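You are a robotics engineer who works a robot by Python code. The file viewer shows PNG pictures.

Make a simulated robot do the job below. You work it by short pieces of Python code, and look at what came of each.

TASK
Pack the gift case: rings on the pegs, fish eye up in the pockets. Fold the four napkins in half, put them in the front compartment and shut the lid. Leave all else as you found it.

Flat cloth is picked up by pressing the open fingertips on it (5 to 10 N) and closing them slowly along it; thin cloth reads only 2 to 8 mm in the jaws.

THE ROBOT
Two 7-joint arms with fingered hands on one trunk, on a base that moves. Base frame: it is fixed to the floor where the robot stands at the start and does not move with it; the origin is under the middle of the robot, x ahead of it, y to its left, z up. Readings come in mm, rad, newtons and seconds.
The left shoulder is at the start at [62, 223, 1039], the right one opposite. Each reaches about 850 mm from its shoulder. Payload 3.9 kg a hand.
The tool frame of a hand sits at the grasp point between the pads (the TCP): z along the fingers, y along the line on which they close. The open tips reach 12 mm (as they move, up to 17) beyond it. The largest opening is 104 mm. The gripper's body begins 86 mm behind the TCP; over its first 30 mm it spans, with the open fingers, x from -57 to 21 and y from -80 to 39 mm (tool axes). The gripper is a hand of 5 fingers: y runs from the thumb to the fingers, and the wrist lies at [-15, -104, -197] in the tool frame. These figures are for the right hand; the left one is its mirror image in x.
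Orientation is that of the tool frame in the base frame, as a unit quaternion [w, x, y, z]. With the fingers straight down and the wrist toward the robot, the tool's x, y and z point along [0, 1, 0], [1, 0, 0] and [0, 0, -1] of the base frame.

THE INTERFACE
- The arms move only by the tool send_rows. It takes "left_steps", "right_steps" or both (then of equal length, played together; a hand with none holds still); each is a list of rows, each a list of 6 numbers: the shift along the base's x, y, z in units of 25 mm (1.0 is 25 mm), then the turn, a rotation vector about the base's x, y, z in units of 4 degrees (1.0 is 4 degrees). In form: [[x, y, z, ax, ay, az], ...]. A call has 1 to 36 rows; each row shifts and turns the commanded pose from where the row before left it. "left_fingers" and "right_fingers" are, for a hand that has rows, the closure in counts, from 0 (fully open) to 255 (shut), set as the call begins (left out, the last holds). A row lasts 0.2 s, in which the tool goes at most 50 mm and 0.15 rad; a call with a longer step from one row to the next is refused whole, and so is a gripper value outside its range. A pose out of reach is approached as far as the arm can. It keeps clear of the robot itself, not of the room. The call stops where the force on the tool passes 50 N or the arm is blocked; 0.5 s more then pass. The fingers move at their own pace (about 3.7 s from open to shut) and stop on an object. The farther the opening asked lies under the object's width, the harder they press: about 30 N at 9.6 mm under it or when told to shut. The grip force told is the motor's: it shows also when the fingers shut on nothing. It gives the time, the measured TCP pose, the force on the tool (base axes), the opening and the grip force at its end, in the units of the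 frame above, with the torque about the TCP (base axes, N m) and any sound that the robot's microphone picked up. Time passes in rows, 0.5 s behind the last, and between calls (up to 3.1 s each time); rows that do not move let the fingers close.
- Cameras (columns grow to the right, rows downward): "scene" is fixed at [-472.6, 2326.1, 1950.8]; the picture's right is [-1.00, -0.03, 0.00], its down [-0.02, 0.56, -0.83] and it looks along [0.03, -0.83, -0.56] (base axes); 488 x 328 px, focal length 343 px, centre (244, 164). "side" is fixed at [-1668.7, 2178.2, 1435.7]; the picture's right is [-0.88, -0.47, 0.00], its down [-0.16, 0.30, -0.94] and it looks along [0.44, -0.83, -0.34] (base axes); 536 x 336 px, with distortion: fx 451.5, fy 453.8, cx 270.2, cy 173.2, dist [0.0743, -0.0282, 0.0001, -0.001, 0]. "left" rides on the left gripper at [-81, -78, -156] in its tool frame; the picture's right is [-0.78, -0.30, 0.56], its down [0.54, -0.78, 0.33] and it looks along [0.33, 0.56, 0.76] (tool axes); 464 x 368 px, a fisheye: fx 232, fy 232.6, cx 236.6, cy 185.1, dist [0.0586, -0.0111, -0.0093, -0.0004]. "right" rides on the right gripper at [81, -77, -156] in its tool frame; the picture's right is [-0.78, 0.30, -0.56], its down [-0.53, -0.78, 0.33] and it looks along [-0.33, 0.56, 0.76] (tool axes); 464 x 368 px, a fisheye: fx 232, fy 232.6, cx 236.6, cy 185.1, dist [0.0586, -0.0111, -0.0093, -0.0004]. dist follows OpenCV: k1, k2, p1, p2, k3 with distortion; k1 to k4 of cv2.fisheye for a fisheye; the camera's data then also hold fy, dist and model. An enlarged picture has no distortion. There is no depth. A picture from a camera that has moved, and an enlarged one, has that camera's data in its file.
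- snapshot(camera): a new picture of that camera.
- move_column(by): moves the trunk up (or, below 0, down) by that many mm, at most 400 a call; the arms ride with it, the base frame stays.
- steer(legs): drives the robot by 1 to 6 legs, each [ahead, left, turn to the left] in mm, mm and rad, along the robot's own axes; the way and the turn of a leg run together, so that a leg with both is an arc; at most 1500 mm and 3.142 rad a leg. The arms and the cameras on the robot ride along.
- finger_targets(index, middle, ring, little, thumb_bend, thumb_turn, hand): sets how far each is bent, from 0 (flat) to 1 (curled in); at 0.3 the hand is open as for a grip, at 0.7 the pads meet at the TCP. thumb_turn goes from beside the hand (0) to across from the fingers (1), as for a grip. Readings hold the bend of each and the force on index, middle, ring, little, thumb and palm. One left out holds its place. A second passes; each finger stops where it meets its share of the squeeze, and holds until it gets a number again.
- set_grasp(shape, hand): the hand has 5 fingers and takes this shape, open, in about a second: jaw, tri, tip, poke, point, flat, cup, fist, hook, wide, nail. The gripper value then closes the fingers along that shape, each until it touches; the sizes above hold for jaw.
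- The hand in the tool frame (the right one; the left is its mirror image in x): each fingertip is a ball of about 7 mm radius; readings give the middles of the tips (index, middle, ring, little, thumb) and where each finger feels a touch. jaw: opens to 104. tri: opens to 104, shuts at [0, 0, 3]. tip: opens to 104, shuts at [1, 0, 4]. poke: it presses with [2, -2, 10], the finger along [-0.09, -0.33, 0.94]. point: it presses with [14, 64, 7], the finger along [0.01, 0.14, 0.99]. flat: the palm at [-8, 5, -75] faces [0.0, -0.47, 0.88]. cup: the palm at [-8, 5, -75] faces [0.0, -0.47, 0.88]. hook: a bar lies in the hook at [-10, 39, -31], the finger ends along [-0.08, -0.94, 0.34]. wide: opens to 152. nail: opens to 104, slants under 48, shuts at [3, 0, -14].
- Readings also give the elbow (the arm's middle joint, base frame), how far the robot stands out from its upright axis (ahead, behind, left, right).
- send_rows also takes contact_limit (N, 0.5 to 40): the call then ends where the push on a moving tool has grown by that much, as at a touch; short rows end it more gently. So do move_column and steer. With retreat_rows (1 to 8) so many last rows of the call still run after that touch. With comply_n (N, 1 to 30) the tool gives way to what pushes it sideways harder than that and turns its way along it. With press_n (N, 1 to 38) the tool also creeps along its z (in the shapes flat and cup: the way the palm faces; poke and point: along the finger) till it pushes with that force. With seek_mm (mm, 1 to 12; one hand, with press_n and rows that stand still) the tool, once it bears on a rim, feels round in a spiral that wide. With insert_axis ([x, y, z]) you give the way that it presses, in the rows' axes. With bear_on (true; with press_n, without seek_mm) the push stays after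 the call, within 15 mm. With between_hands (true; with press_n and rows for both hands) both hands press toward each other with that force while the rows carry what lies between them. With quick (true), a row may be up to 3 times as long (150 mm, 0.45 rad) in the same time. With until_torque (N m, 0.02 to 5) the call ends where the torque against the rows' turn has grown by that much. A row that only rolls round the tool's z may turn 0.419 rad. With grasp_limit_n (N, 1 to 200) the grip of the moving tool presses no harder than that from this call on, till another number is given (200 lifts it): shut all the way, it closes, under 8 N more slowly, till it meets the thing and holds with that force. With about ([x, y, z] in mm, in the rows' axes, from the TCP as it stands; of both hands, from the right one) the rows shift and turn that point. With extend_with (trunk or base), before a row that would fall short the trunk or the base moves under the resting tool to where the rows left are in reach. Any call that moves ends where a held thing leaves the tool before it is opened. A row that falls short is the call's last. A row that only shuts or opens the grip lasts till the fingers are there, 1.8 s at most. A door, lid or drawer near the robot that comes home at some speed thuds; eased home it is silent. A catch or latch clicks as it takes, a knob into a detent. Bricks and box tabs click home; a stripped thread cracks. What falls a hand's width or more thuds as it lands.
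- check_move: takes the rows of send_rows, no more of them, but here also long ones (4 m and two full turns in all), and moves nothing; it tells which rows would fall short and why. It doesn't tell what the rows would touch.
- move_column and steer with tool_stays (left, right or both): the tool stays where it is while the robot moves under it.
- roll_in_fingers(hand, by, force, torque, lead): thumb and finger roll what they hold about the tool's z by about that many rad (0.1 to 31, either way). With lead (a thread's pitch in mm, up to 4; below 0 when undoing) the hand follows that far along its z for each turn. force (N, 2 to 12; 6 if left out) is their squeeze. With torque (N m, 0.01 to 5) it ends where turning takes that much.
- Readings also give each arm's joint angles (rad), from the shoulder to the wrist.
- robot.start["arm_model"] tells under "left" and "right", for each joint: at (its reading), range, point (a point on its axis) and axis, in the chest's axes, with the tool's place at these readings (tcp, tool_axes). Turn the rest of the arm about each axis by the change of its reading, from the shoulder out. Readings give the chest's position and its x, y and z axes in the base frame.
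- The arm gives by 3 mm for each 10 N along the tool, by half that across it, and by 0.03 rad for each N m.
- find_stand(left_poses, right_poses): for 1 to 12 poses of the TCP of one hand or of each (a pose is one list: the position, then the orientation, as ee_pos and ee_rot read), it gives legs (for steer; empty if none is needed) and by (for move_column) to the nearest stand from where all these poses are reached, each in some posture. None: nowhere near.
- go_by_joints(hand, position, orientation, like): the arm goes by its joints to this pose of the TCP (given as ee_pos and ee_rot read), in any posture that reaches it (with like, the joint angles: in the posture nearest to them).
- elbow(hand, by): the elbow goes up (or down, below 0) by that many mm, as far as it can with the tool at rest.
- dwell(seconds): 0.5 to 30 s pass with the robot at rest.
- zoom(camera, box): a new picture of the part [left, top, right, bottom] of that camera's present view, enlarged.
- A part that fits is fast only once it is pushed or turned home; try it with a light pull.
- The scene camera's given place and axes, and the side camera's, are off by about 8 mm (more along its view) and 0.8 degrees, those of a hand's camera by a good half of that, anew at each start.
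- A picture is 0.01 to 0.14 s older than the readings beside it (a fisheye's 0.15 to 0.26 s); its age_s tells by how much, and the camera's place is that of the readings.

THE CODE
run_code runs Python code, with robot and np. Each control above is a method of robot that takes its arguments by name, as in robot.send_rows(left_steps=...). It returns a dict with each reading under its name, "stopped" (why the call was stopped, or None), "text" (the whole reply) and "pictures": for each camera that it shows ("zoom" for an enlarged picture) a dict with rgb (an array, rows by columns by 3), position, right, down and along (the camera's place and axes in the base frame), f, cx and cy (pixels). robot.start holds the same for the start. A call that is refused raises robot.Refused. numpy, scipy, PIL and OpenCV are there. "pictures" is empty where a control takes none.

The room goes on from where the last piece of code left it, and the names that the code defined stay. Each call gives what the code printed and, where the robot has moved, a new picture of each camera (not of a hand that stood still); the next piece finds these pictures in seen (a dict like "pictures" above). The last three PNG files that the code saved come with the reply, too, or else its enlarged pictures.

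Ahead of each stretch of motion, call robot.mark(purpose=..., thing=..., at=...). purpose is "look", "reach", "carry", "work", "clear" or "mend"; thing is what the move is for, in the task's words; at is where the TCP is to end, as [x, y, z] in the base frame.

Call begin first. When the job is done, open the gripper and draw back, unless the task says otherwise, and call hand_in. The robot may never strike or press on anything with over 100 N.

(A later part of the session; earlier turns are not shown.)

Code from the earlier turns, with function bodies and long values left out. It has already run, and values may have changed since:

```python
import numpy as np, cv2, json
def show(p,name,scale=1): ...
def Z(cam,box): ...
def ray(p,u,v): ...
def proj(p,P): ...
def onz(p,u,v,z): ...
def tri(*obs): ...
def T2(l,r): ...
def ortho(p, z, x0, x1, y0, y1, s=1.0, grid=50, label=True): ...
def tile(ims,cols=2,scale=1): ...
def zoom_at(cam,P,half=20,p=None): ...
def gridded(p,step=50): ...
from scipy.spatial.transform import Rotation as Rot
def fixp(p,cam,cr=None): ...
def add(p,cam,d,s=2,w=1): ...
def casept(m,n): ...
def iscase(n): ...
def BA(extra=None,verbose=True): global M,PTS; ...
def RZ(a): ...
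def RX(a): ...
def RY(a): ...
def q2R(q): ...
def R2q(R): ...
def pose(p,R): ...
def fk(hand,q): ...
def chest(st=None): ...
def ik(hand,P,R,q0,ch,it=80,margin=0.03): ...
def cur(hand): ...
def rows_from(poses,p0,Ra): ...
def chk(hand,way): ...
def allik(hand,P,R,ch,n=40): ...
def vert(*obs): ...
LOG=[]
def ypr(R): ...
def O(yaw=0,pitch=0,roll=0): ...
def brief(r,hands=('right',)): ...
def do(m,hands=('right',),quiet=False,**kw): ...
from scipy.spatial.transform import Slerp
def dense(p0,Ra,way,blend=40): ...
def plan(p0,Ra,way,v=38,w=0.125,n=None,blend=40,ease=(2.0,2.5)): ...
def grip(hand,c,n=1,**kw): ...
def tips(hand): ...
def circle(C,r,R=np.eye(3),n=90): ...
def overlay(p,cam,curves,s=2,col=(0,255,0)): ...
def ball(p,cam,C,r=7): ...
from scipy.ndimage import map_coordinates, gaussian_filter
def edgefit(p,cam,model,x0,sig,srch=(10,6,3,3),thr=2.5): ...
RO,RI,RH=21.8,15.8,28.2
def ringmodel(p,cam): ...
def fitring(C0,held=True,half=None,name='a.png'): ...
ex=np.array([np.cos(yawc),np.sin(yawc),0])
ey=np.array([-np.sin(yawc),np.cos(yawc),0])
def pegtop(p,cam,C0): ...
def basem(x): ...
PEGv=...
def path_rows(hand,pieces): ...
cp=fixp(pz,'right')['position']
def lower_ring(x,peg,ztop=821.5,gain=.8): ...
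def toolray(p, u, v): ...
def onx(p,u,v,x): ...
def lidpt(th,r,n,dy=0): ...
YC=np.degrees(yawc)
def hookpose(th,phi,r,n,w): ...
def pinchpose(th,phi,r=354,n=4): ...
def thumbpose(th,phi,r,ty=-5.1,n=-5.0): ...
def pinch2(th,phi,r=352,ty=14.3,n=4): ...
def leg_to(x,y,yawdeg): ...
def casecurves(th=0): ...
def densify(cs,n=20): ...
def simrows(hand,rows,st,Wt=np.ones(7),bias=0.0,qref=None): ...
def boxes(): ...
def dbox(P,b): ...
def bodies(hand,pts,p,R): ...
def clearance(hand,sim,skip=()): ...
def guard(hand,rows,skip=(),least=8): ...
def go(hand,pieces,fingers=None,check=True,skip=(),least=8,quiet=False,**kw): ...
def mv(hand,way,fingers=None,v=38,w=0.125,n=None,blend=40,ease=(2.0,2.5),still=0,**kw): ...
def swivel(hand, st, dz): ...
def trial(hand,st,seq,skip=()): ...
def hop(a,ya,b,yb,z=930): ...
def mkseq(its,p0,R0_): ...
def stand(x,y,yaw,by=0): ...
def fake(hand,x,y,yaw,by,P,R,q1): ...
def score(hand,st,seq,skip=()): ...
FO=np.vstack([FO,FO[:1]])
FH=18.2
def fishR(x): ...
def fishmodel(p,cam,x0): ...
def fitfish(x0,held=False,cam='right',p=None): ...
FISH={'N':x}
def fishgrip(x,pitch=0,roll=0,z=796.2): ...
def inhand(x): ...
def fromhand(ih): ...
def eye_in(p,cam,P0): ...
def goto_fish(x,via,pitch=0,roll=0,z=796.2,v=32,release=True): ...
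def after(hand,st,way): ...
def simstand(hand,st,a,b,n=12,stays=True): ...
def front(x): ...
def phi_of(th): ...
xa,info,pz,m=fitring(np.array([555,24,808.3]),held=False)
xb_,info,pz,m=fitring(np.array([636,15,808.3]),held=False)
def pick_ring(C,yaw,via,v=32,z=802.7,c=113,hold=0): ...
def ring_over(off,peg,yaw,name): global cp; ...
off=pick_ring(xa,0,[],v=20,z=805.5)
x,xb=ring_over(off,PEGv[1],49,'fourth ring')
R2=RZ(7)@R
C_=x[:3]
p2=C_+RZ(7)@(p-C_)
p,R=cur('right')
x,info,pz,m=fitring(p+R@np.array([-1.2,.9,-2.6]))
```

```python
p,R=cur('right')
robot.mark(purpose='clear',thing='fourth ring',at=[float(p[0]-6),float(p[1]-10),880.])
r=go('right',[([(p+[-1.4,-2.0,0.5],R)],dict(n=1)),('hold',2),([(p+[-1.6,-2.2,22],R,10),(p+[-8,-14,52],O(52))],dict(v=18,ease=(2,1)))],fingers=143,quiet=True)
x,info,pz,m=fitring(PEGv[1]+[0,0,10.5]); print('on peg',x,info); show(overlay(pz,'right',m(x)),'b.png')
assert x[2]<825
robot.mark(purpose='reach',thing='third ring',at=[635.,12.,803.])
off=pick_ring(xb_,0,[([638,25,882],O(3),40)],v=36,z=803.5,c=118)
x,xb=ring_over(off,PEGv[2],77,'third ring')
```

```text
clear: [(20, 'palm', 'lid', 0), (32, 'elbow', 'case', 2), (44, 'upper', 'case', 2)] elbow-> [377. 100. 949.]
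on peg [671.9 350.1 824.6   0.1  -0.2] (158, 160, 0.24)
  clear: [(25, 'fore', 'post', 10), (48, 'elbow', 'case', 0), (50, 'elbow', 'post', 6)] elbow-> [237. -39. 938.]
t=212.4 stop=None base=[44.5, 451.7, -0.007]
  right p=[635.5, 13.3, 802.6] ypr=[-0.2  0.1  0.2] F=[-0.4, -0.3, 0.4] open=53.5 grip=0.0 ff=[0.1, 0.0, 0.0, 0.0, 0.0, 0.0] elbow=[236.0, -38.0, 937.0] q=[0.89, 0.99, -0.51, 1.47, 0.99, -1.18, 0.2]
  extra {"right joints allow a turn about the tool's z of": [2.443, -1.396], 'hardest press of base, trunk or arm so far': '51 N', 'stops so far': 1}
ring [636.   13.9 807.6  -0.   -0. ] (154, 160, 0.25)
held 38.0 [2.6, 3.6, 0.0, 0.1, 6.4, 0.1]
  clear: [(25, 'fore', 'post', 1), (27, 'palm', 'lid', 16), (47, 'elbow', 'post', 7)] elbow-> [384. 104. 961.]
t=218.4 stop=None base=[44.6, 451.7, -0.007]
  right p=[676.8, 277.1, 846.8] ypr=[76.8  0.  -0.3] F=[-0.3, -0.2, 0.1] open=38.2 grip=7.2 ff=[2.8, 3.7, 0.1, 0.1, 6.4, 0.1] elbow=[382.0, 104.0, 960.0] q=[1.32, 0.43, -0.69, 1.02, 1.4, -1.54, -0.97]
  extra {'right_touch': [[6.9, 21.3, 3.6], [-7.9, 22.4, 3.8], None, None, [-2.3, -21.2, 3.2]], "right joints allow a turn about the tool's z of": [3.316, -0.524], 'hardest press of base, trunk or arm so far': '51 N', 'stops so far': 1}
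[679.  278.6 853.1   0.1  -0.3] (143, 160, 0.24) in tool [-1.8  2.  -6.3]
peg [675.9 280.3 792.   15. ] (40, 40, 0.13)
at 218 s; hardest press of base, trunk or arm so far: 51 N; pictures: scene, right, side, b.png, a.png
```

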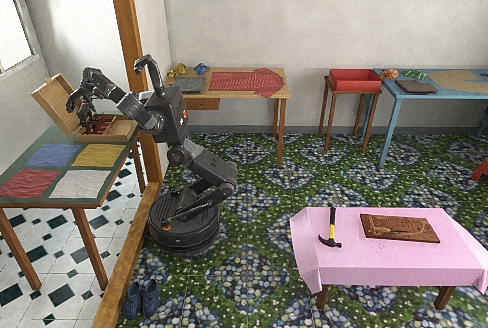

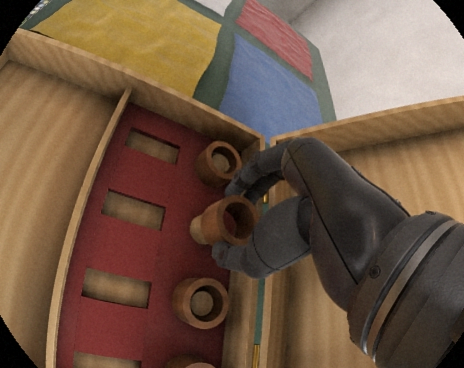

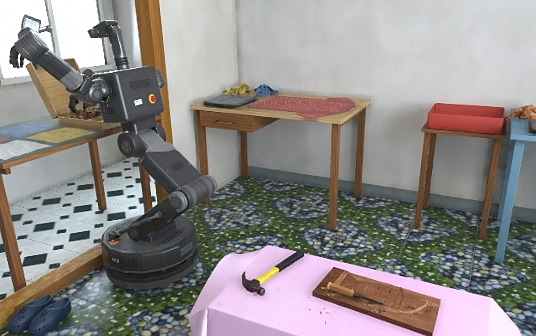

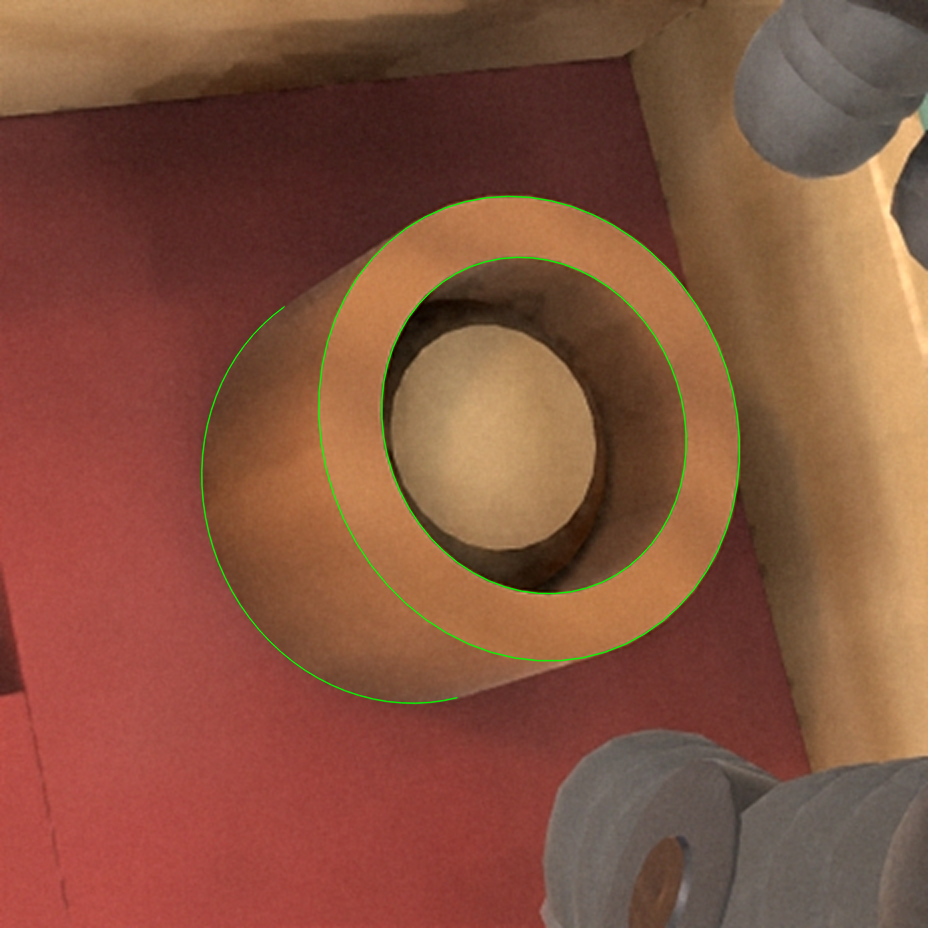

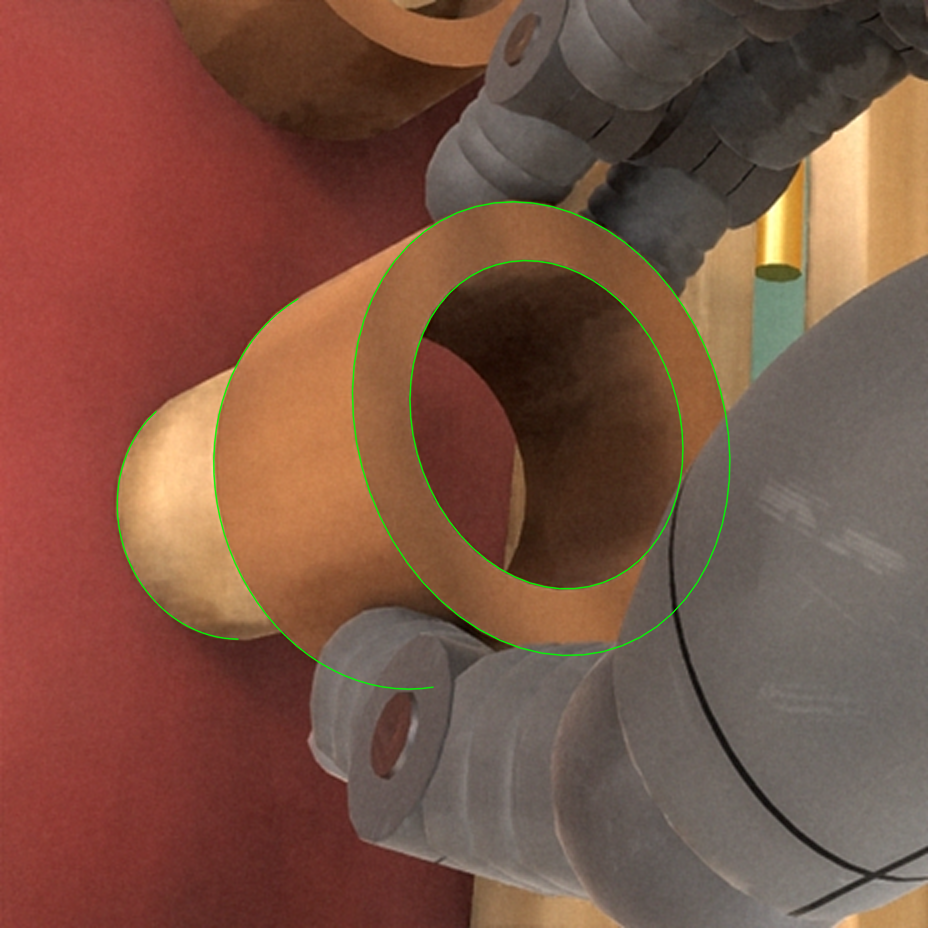

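```python
PW,PL,PZ=24.3,58.5,792.4
def pocketmodel(x):
    R=RZ(x[2]); c_=np.array([x[0],x[1],PZ]); C4=np.array([[1,1],[1,-1],[-1,-1],[-1,1],[1,1]])*[PL/2,PW/2]
    return [c_+np.c_[np.linspace(a,b,int(np.linalg.norm(a-b)/2)+2)[1:-1],np.zeros(int(np.linalg.norm(a-b)/2))]@R.T for a,b in zip(C4[:-1],C4[1:])]
POCK={i:np.array([*(PEGv[2]+ey*72.3*(2-i)-ex*73.6)[:2],YC]) for i in (1,2,3,4)}
def fitpocket(i):
    sn=robot.snapshot(camera='right')['pictures']['right']; C_=np.r_[POCK[i][:2],PZ]; d=np.linalg.norm(C_-sn['position'])
    p=zoom_at('right',C_,int(232*44/d),fixp(sn,'right')); x,info=edgefit(p,'right',pocketmodel,POCK[i],np.array([4,4,1]),srch=(12,6,3,3)); return x,info,p
ims=[]
for i in (1,2,3):
    xk,info,pk=fitpocket(i); print(i,POCK[i],xk,info); ims.append(overlay(pk,'right',pocketmodel(xk),1))
r=lower_ring(x,xb,ztop=822)
p,R=cur('right'); x,info,pz,m=fitring(p+R@np.array([-1.8,2,-6.3])); print(x,info); ims.append(overlay(pz,'right',m(x),1)); show(tile(ims),'a.png')
```

```text
1 [600.  348.7   1.7] [601.  350.3   1.9] (82, 82, 0.5)
2 [602.1 276.4   1.7] [601.5 277.8   1.9] (73, 82, 0.52)
3 [604.3 204.2   1.7] [603.8 205.4   1.8] (71, 82, 0.26)
  clear: [(16, 'palm', 'lid', 7), (44, 'palm', 'case', 7), (45, 'elbow', 'case', 7)] elbow-> [377. 105. 945.]
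t=220.3 stop=None base=[44.5, 451.7, -0.007]
  right p=[672.9, 279.1, 815.9] ypr=[76.8 -0.1  0.1] F=[-0.2, -0.2, 0.2] open=38.2 grip=6.8 ff=[2.6, 3.7, 0.1, 0.0, 6.3, 0.1] elbow=[376.0, 105.0, 945.0] q=[1.26, 0.43, -0.7, 1.02, 1.39, -1.5, -0.99]
  extra {'right_touch': [[6.4, 20.6, 4.3], [-8.2, 22.1, 4.4], None, None, [-1.6, -21.2, 2.9]], "right joints allow a turn about the tool's z of": [3.316, -0.524], 'hardest press of base, trunk or arm so far': '51 N', 'stops so far': 1}
[675.3 280.6 822.2  -0.    0.2] (144, 160, 0.24)
at 220 s; hardest press of base, trunk or arm so far: 51 N; pictures: scene, right, side, a.png
```

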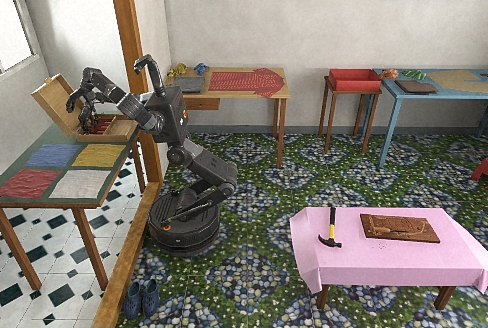

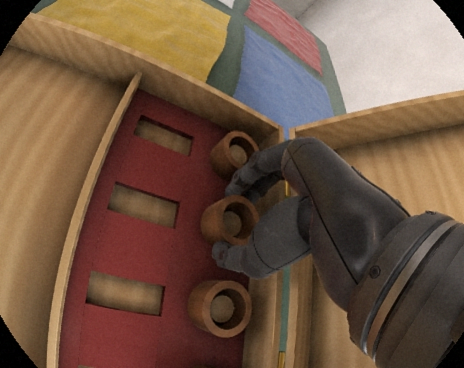

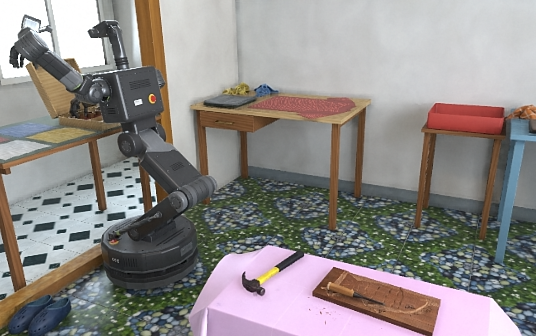

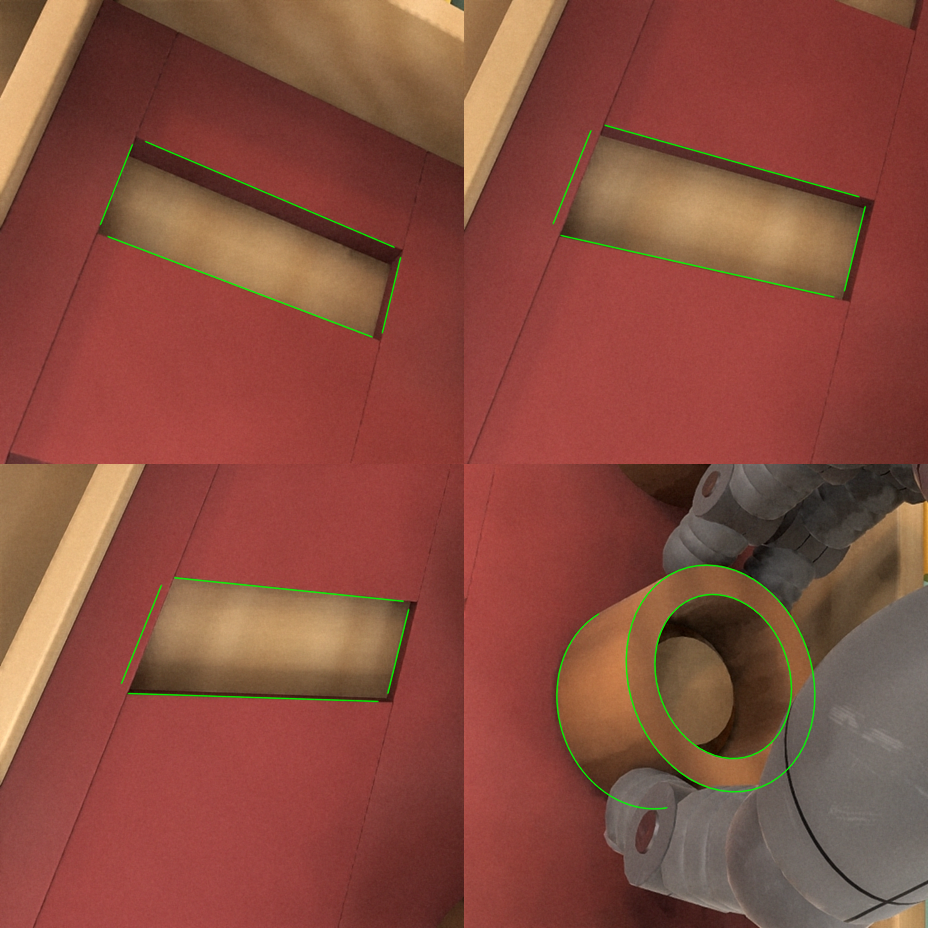

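```python
PD=6.2
def pocketmodel(p,x0):
    cp_=fixp(p,'right')['position']; C4=np.array([[1,1],[1,-1],[-1,-1],[-1,1],[1,1]])*[PL/2,PW/2]; dl=RZ(-x0[2])@(cp_-np.r_[x0[:2],PZ]); segs=[]
    for a,b in zip(C4[:-1],C4[1:]):
        P=np.linspace(a,b,22)[2:-2]; mid=(a+b)/2; nin=-mid/np.linalg.norm(mid)
        segs.append(np.c_[P,np.zeros(len(P))])
        if nin@(dl[:2]-mid)>25: segs.append(np.c_[P,np.full(len(P),-PD)][2:-2])
    return lambda x:[np.r_[x[:2],PZ]+s_@RZ(x[2]).T for s_ in segs]
def fitpocket(i,p=None):
    if p is None:
        sn=robot.snapshot(camera='right')['pictures']['right']; C_=np.r_[POCK[i][:2],PZ]; d=np.linalg.norm(C_-sn['position'])
        p=zoom_at('right',C_,int(232*44/d),fixp(sn,'right'))
    m=pocketmodel(p,POCK[i]); q=fixp(p,'right'); im=np.stack([gaussian_filter(p['rgb'][...,k].astype(float),1.2) for k in range(3)],-1)
    gx,gy=np.gradient(im,axis=1),np.gradient(im,axis=0); best=(-1,None)
    for dx in np.arange(-5,5.1,.5):
        for dy in np.arange(-5,5.1,.5):
            x1=POCK[i]+[dx,dy,0]; sc_=0
            for s_ in m(x1):
                uv=proj(q,s_); t=uv[-1]-uv[0]; t/=np.linalg.norm(t); u=np.clip(uv.astype(int),0,463)
                sc_+=np.minimum(np.linalg.norm(-t[1]*gx[u[:,1],u[:,0]]+t[0]*gy[u[:,1],u[:,0]],axis=1),6).sum()
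            if sc_>best[0]: best=(sc_,x1)
    x,info=edgefit(p,'right',m,best[1],np.array([2,2,.3]),srch=(3,2,2)); return x,info,p,m
ims=[]
for i in (1,2,3):
    xk,info,pk,mk=fitpocket(i); print(i,POCK[i],xk,info); ims.append(overlay(pk,'right',mk(xk),1)); POCK[i]=xk
POCK[4]=POCK[3]+np.r_[-ey[:2]*72.3,0]; show(tile(ims),'b.png')
p,R=cur('right'); gN=fishgrip(FISH['N'],pitch=-6,z=796.6)
robot.mark(purpose='reach',thing='first fish',at=gN[0].tolist())
r=go('right',[('hold',2),([(p+[0,1,25],R,10),(p+[-8,0,62],R,25),([690,25,878],O(8,-5),40),(gN[0]+[0,0,48],gN[1])],dict(v=32,ease=(3,2.5)))],fingers=140)
x,info,pz,m=fitfish(FISH['N']); print(x,info); FISH['N']=x; show(overlay(pz,'right',m(x)),'a.png')
```

```text
1 [600.  348.7   1.7] [600.6 348.7   1.8] (72, 100, 0.25)
2 [602.1 276.4   1.7] [602.8 277.3   1.9] (89, 100, 0.55)
3 [604.3 204.2   1.7] [605.9 206.4   1.8] (72, 100, 0.31)
  clear: [(16, 'palm', 'lid', 0), (42, 'fore', 'post', 17), (44, 'elbow', 'case', 1)] elbow-> [322.   7. 973.]
t=224.9 stop=None base=[44.6, 451.7, -0.007]
  right p=[696.4, 1.5, 844.4] ypr=[ 2.7 -6.2 -0. ] F=[-0.3, -0.2, 0.4] open=46.0 grip=0.0 ff=[0.0, 0.0, 0.0, 0.0, 0.0, 0.1] elbow=[322.0, 9.0, 974.0] q=[1.27, 0.78, -0.62, 1.0, 0.99, -1.34, -0.08]
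  extra {"right joints allow a turn about the tool's z of": [1.745, -0.524], 'hardest press of base, trunk or arm so far': '51 N', 'stops so far': 1}
[694.9  11.4 798.2 -86.   -0.    0. ] (182, 185, 0.69)
at 225 s; hardest press of base, trunk or arm so far: 51 N; pictures: scene, right, side, b.png, a.png
```

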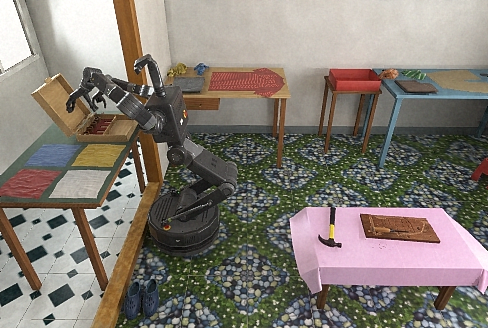

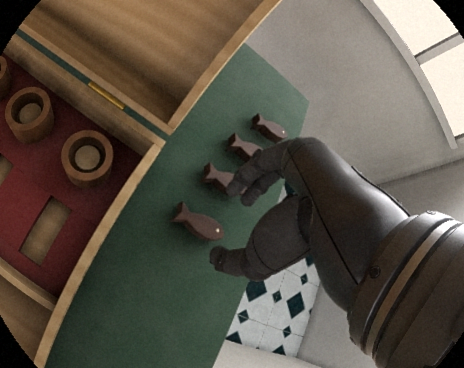

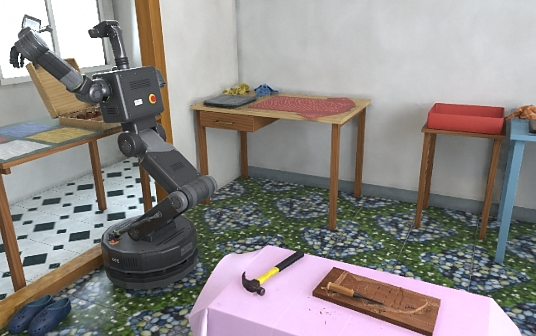

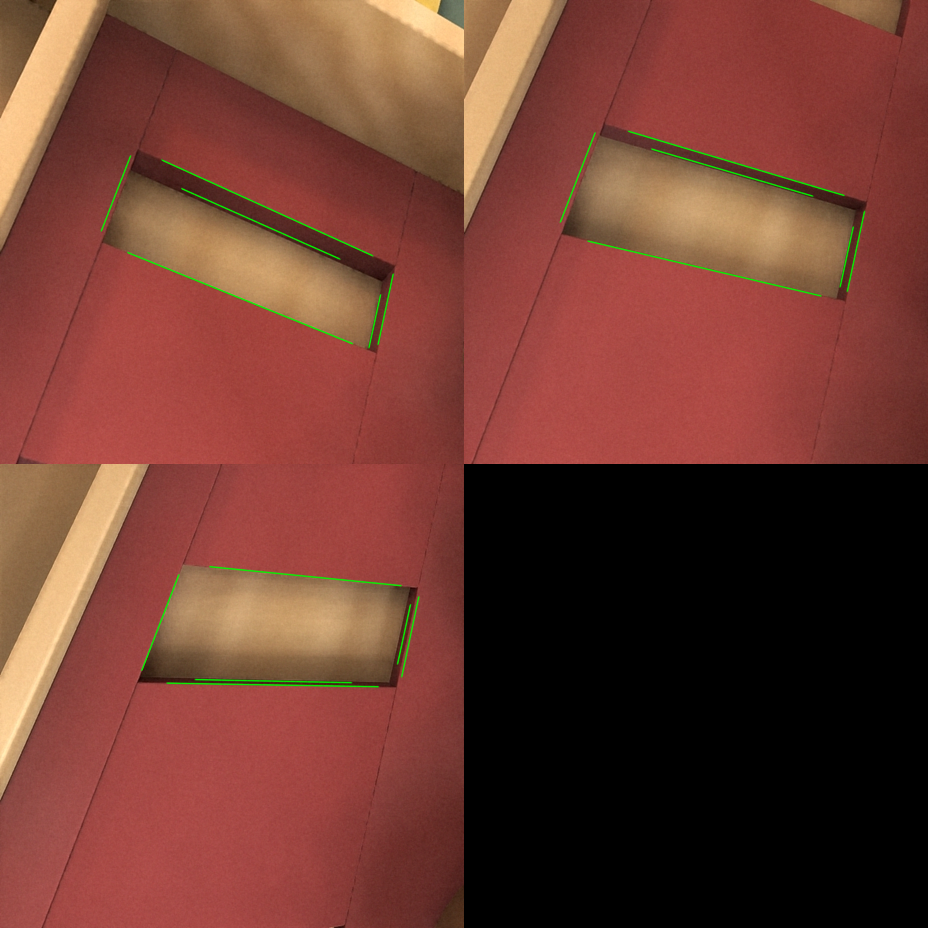

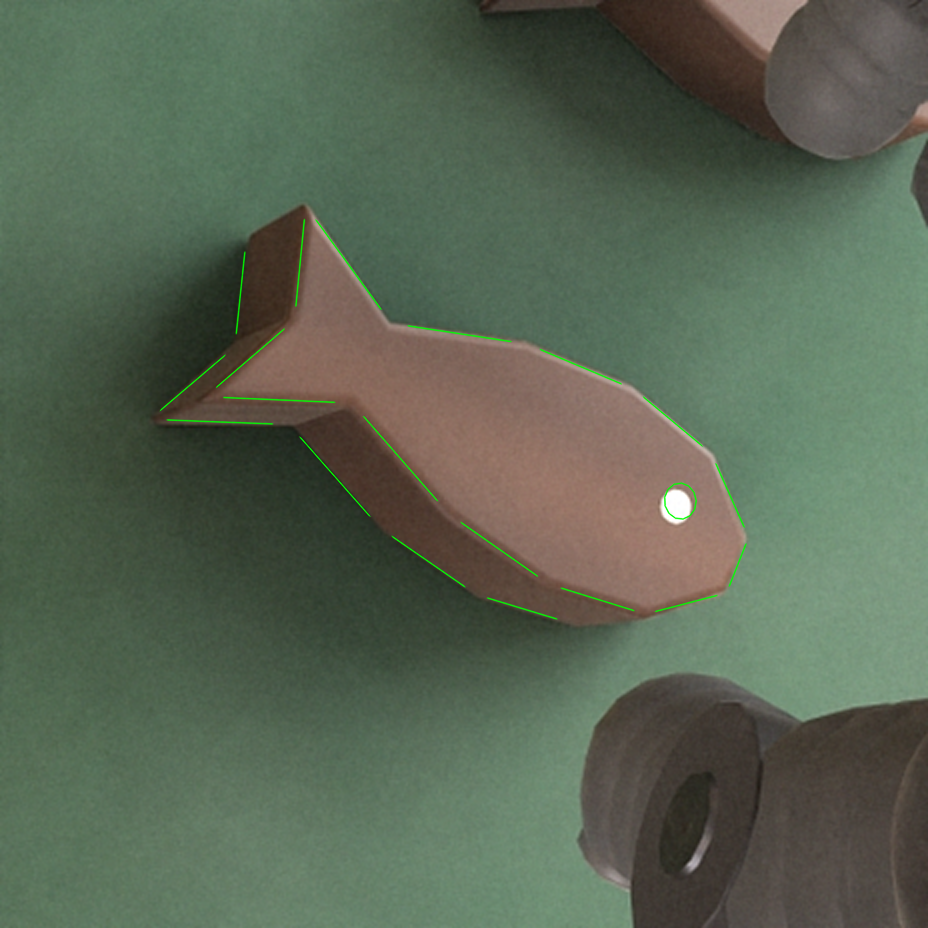

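```python
PL,PD=57.9,5.8
def fishmodel(p,cam,x0):
    cp_=fixp(p,cam)['position']; R_=fishR(x0); dl=R_.T@(cp_-x0[:3]); segs=[]
    for a,b in zip(FO[:-1],FO[1:]):
        n=max(3,int(np.linalg.norm(b-a)/1.2)); s_=np.linspace(.12,.88,n)[:,None]; P=a+(b-a)*s_; nr=np.array([(b-a)[1],-(b-a)[0]])
        if -nr@(dl[:2]-a)>0 and False: pass
        segs.append((P,nr,a))
    area=np.sum(FO[:-1,0]*FO[1:,1]-FO[1:,0]*FO[:-1,1]); out=[]
    for P,nr,a in segs:
        facing=np.sign(area)*nr@(dl[:2]-a)>0
        out.append(np.c_[P,np.full(len(P),-FH+.3 if facing else -0.5)])
    out.append(circle([19,2.7,0],1.75,n=28))
    return lambda x:[x[:3]+s_@fishR(x).T for s_ in out]
x,info,pz,m=fitfish(FISH['N']); print(x,info); FISH['N']=x
def take_fish(x,via=[],pitch=0,roll=0,z=797,v=14,hold=0):
    g=fishgrip(x,pitch,roll,z)
    go('right',([('hold',hold)] if hold else [])+[(via+[(g[0]+[0,0,30],g[1],14),g],dict(v=v,ease=(2,4)))],fingers=168)
    x,info,pz,m=fitfish(x); e=fishgrip(x,pitch,roll,z)[0]-cur('right')[0]; print('  fish',x,info,'err',e)
    assert np.linalg.norm(e)<6 and info[2]<1
    r=go('right',[([(cur('right')[0]+e*[1,1,0],cur('right')[1])],dict(n=1)),('hold',3)],fingers=240,check=False,quiet=True,grasp_limit_n=8); print('  held',r['right_opening'],r['right_finger forces'])
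    assert 14<r['right_opening']<23
    x,info,pz,m=fitfish(x,held=True); print('  in hand',x,info); show(overlay(pz,'right',m(x)),'b.png')
    return inhand(x)
def placepose(ih,pk,ztop,level=.5):
    # tool pose that puts the held fish over pocket pk, top face at ztop; keeps part of its own small tilt
    xf=fromhand(ih); p,R=cur('right')
    Rc=RZ(pk[2]-xf[3])@Rot.from_rotvec(-level*np.radians([xf[4],xf[5],0])).as_matrix(); R2=Rc@R
    mid=ih[0]+ih[1]@[0,0,-FH+3]
    return np.array([pk[0],pk[1],ztop-FH+3])-R2@mid,R2
def fish_over(ih,i,name,via=None,v=32):
    p,R=cur('right'); T,R2=placepose(ih,POCK[i],PZ+FH+13,0)
    robot.mark(purpose='carry',thing=name,at=[float(T[0]),float(T[1]),804.])
    Rm=Slerp([0,1],Rot.from_matrix([R,R2]))(.9).as_matrix()
    mv('right',[([p[0]-3,p[1]+2,878],R,35)]+(via or [])+[([T[0],T[1]-4,878],Rm,28),(T,R2)],v=v,ease=(2,3.5))
    x,info,pz,m=fitfish(fromhand(ih),held=True); print('  held',x,info)
    xk,ik_,pk,mk=fitpocket(i); print('  pocket',i,xk,ik_)
    j=i-1 if i>1 else 2; xj,ij,pj,mj=fitpocket(j); print('  from neighbour',xj+np.r_[ey[:2]*72.3*(j-i),0],ij)
    show(overlay(pk,'right',mk(xk)+m(x)),'a.png'); return inhand(x),xk,xj+np.r_[ey[:2]*72.3*(j-i),0]
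ih=take_fish(FISH['N'],pitch=-6,z=796.6)
ih,xk,xj=fish_over(ih,4,'first fish')
```

```text
[694.9  11.5 798.2 -86.4  -0.    0. ] (139, 143, 0.54)
  clear: [(41, 'fore', 'post', 1), (46, 'elbow', 'post', 0), (58, 'upper', 'post', 0)] elbow-> [316.  10. 954.]
t=226.8 stop=None base=[44.6, 451.7, -0.007]
  right p=[695.7, 2.5, 796.4] ypr=[ 3.2 -5.7 -0. ] F=[0.0, 0.0, 0.2] open=36.0 grip=0.0 ff=[0.0, 0.0, 0.0, 0.0, 0.1, 0.0] elbow=[313.0, 9.0, 957.0] q=[1.19, 0.78, -0.65, 0.99, 1.01, -1.22, -0.09]
  extra {"right joints allow a turn about the tool's z of": [1.745, -0.524], 'hardest press of base, trunk or arm so far': '51 N', 'stops so far': 1}
  fish [695.   12.7 798.2 -86.8  -0.    0. ] (137, 143, 0.54) err [0.2 1.3 0.2]
  held 17.2 [3.5, 4.1, 0.0, 0.0, 7.5, 0.0]
  in hand [694.2  13.1 799.4 -85.1   0.4   1.6] (132, 143, 0.42)
  clear: [(41, 'elbow', 'post', 4), (41, 'fore', 'post', 1), (47, 'palm', 'case', 17)] elbow-> [339.  33. 959.]
t=232.3 stop=None base=[44.5, 451.7, -0.007]
  right p=[618.6, 136.2, 820.4] ypr=[90.4 -5.6  0.1] F=[-0.6, 0.0, 0.1] open=17.0 grip=7.8 ff=[3.5, 4.3, 0.1, 0.1, 7.7, 0.0] elbow=[339.0, 34.0, 958.0] q=[1.25, 0.68, -0.68, 1.05, 1.5, -1.75, -1.34]
  extra {'right_touch': [[9.2, 10.0, 4.2], [-8.5, 9.8, 4.5], None, None, [0.5, -12.5, 2.3]], "right joints allow a turn about the tool's z of": [2.618, -0.873], 'hardest press of base, trunk or arm so far': '51 N', 'stops so far': 1}
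  held [608.7 135.  826.   -0.2  -1.1   4.6] (121, 143, 0.56)
  pocket 4 [608.5 129.2   1.8] (59, 100, 0.49)
  from neighbour [608.1 134.    2. ] (64, 100, 0.31)
at 232 s; hardest press of base, trunk or arm so far: 51 N; pictures: scene, right, side, b.png, a.png
```

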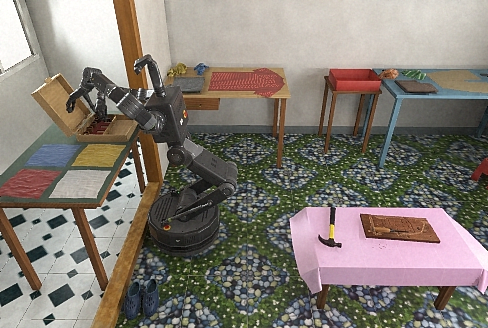

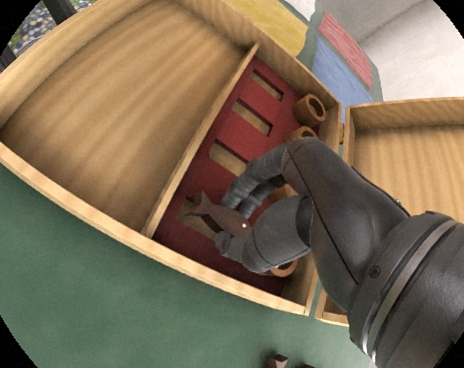

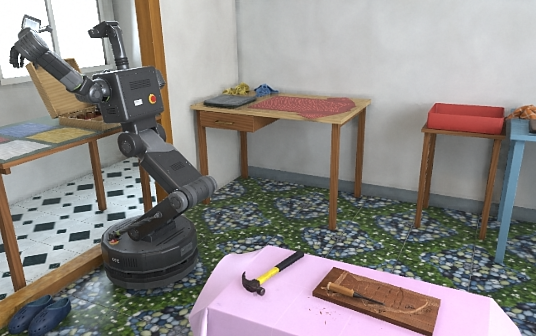

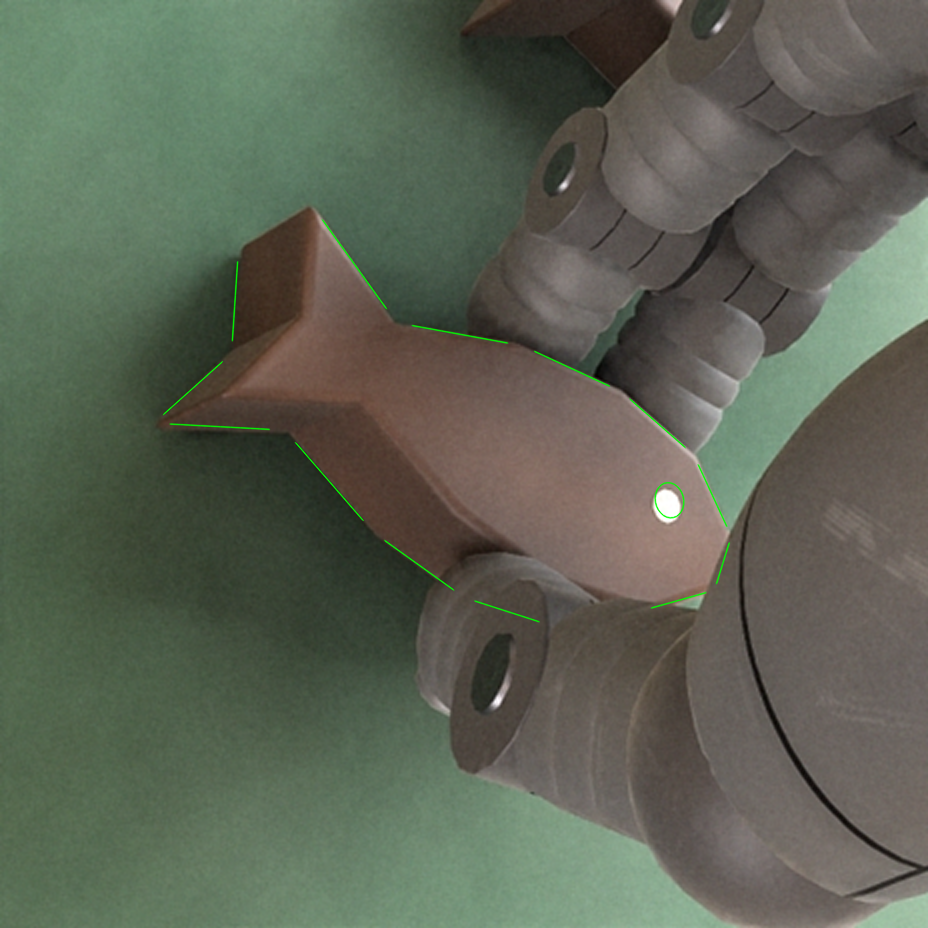

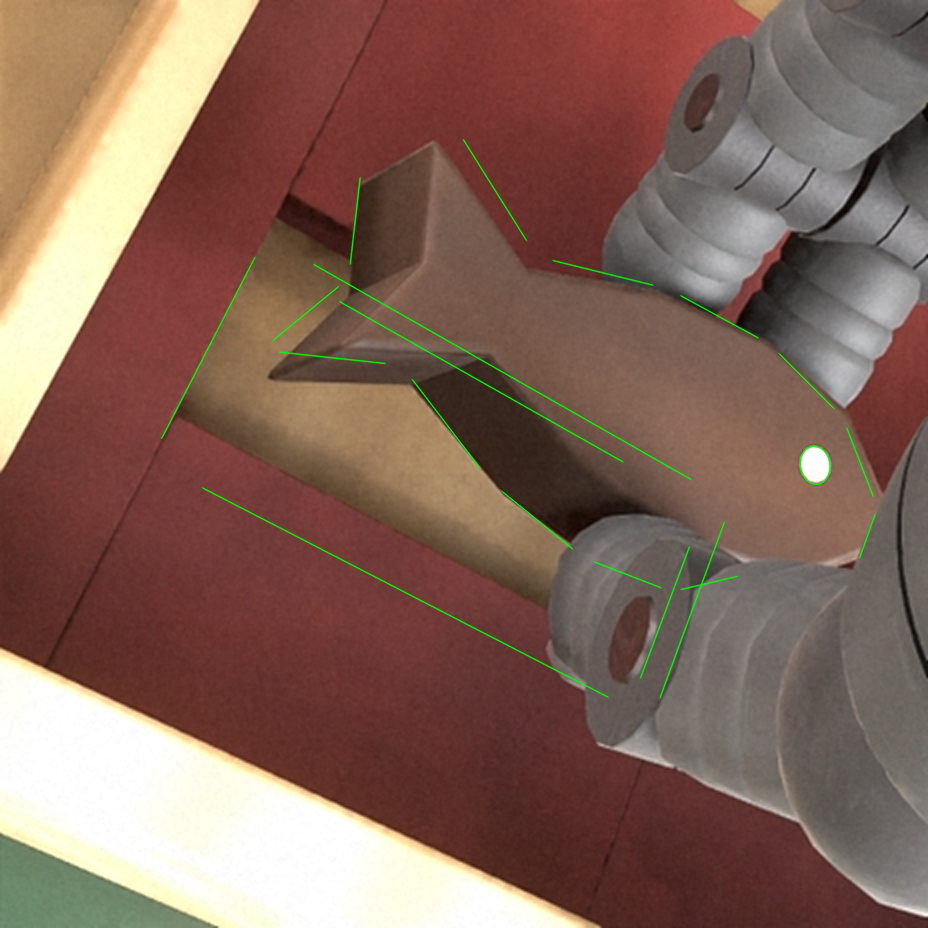

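```python
g_=LOG[-2][2]; pg,Rg=np.array(g_['right_ee_pos']),q2R(g_['right_ee_rot'])
xg=np.array([694.8,12.5,798.2,-85.6,0,0]); ih=(Rg.T@(xg[:3]-pg),Rg.T@fishR(xg)); xf=fromhand(ih); print(xf)
sn=robot.snapshot(camera='right')['pictures']['right']; C_=np.r_[POCK[4][:2],PZ]; pk=zoom_at('right',C_,int(232*44/np.linalg.norm(C_-sn['position'])),fixp(sn,'right'))
q=fixp(pk,'right'); ca,cb=onz(q,288/2,193/2,PZ),onz(q,176/2,415/2,PZ); print(ca,cb,'centre',(ca+cb)/2+ex*PL/2)
show(overlay(pk,'right',pocketmodel(pk,xj)(xj)+fishmodel(pk,'right',xf)(xf)),'a.png')
```

```text
[609.3 136.1 822.5   1.5   0.1   0.1]
[579.  145.5 792.4] [580.  121.  792.4] centre [608.4 134.1 792.4]
at 232 s; hardest press of base, trunk or arm so far: 51 N; pictures: a.png
```

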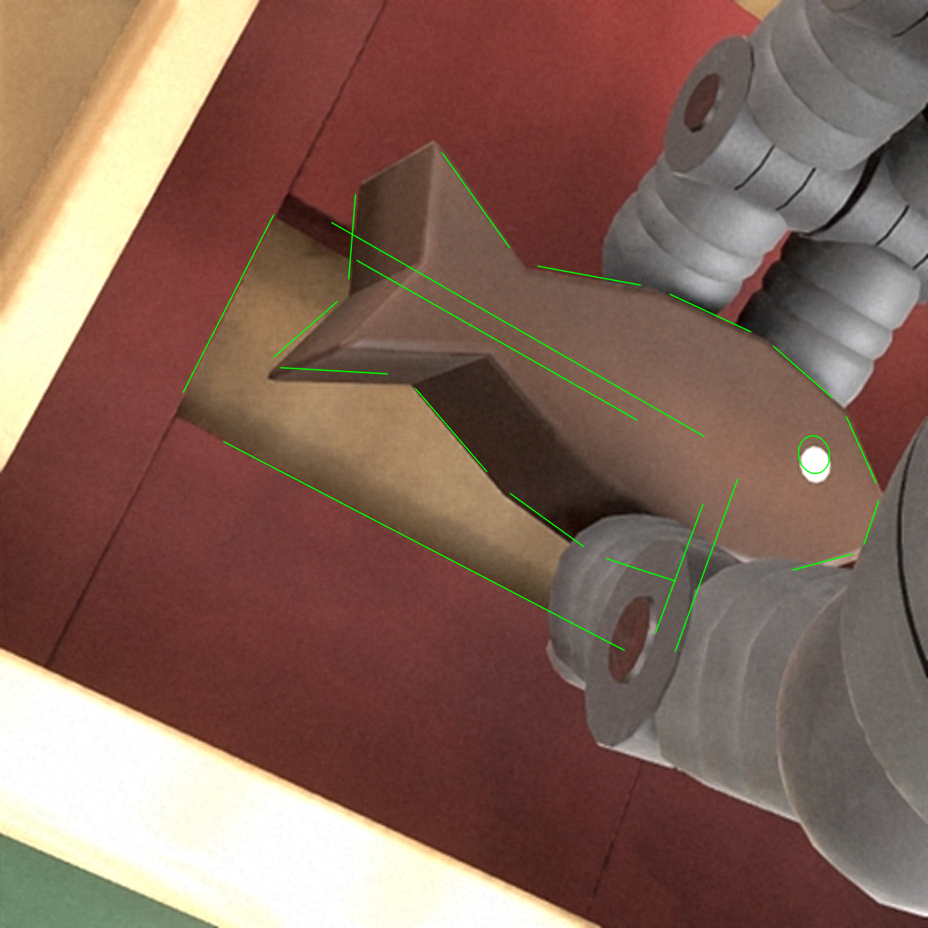

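```python
def lower_fish(ih,pk,ztop=807.4):
    a,R2=placepose(ih,pk,PZ+FH+5,0); b,_=placepose(ih,pk,ztop,0)
    r=mv('right',[(a,R2,3),(b,R2)],v=4,w=.05,ease=(1,1.5),contact_limit=3)
    xf=fromhand(ih); print('  fish now',xf)
    pz=zoom_at('right',xf[:3]-[0,0,8],52); show(overlay(pz,'right',pocketmodel(pz,pk)(pk)+fishmodel(pz,'right',xf)(xf)),'a.png'); return xf
ih=(ih[0]+cur('right')[1].T@[0.1,-0.3,0],ih[1]); POCK[4]=np.array([608.3,134.0,1.9])
xf=lower_fish(ih,POCK[4])
```

```text
clear: [(32, 'palm', 'case', 5), (65, 'elbow', 'post', 1), (67, 'palm', 'lid', 5)] elbow-> [338.  34. 952.]
t=234.3 stop=stopped in row 6 (right hand): the force on the tool changed by as much as was asked; the commanded pose now lies on the row's line, as far along as the tool got base=[44.6, 451.7, -0.007]
  right p=[616.8, 134.0, 808.0] ypr=[90.7 -5.6  0.1] F=[-0.3, -0.2, 1.2] open=17.0 grip=8.2 ff=[5.3, 3.7, 0.0, 0.1, 7.8, 0.0] elbow=[336.0, 34.0, 953.0] q=[1.23, 0.68, -0.68, 1.04, 1.5, -1.73, -1.36]
  extra {'right_touch': [[7.6, 12.1, 7.4], [-7.7, 8.1, 3.8], None, None, [0.9, -12.7, 1.2]], "right joints allow a turn about the tool's z of": [2.618, -0.873], 'hardest press of base, trunk or arm so far': '51 N', 'stops so far': 1, 'stopped in row 6 (right hand)': "the force on the tool changed by as much as was asked; the commanded pose now lies on the row's line, as far along as the tool got"}
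  fish now [607.6 133.5 810.1   1.8   0.1   0.2]
at 234 s; hardest press of base, trunk or arm so far: 51 N; pictures: scene, right, side, a.png
```

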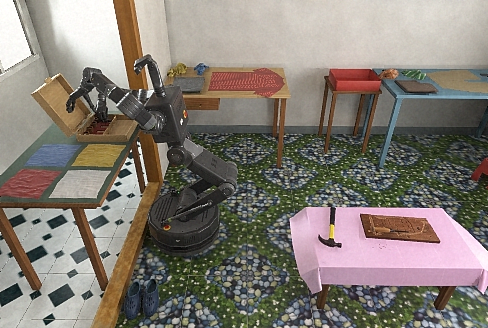

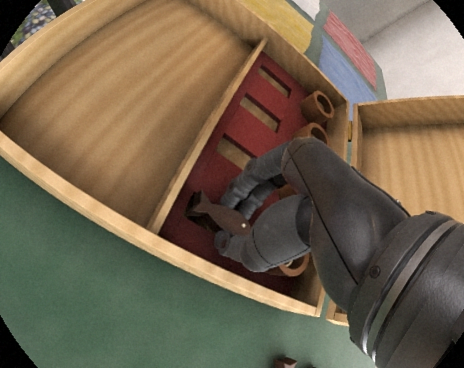

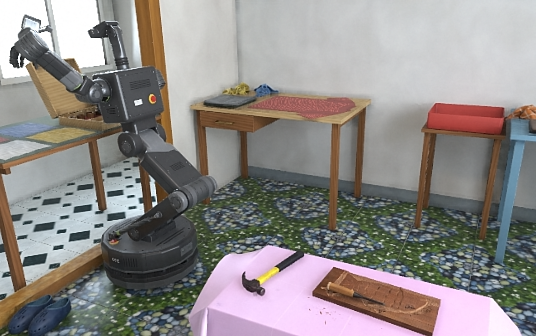

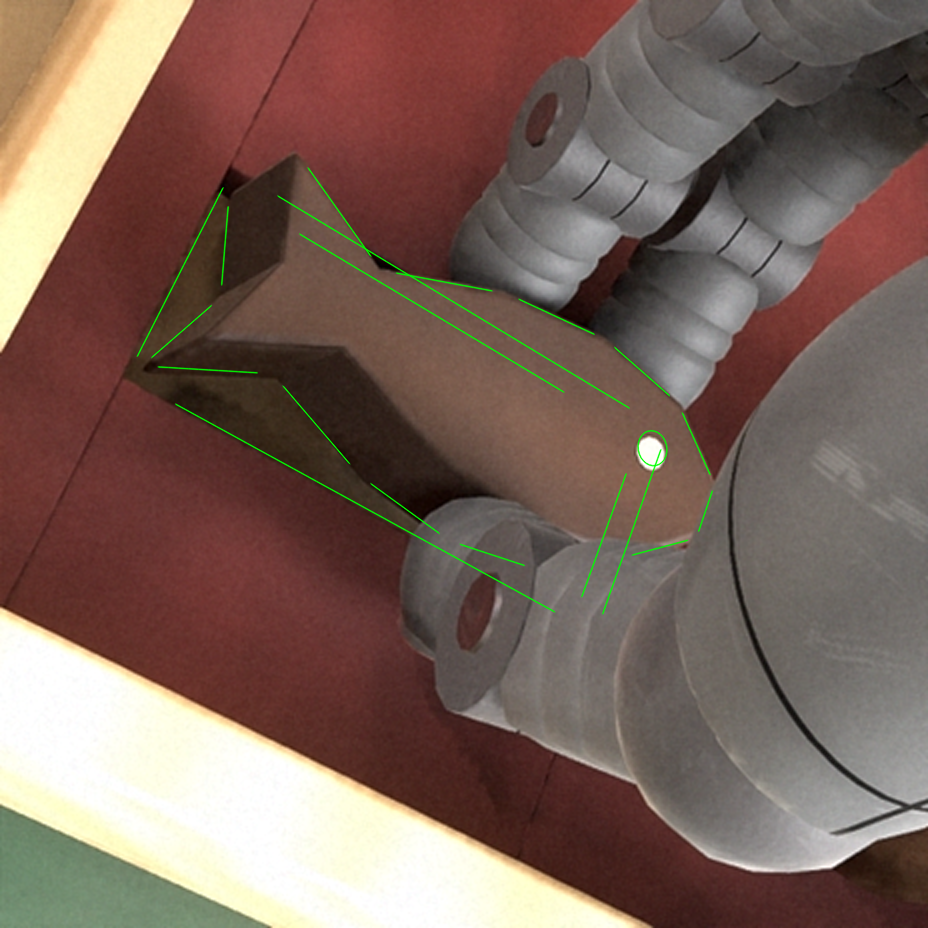

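```python
def release_fish(i,dy=0):
    p,R=cur('right')
    robot.mark(purpose='clear',thing='fish',at=[float(p[0]),float(p[1]),862.])
    go('right',[([(p+[0,0,.6],R)],dict(n=1)),('hold',1),([(p+[0,dy,14],R,6),(p+[2,dy*3-3,54],R)],dict(v=20,ease=(2,1)))],fingers=192,quiet=True)
    x0=np.r_[POCK[i][:2],804.8,POCK[i][2],0,0]; x,info,pz,m=fitfish(x0,held=True); print('  in pocket',x,info)
    xk,ik_,pk,mk=fitpocket(i); show(pk,'a.png',2)
release_fish(4,2)
show(Z('scene',[88,110,124,134]),'b.png',2)
```

```text
clear: [(35, 'palm', 'case', 0), (63, 'elbow', 'post', 5), (69, 'palm', 'lid', 0)] elbow-> [348.  35. 976.]
  in pocket [608.5 134.5 805.4   0.7  -1.1   5.5] (127, 143, 0.4)
at 238 s; hardest press of base, trunk or arm so far: 51 N; pictures: scene, right, side, a.png, b.png
```

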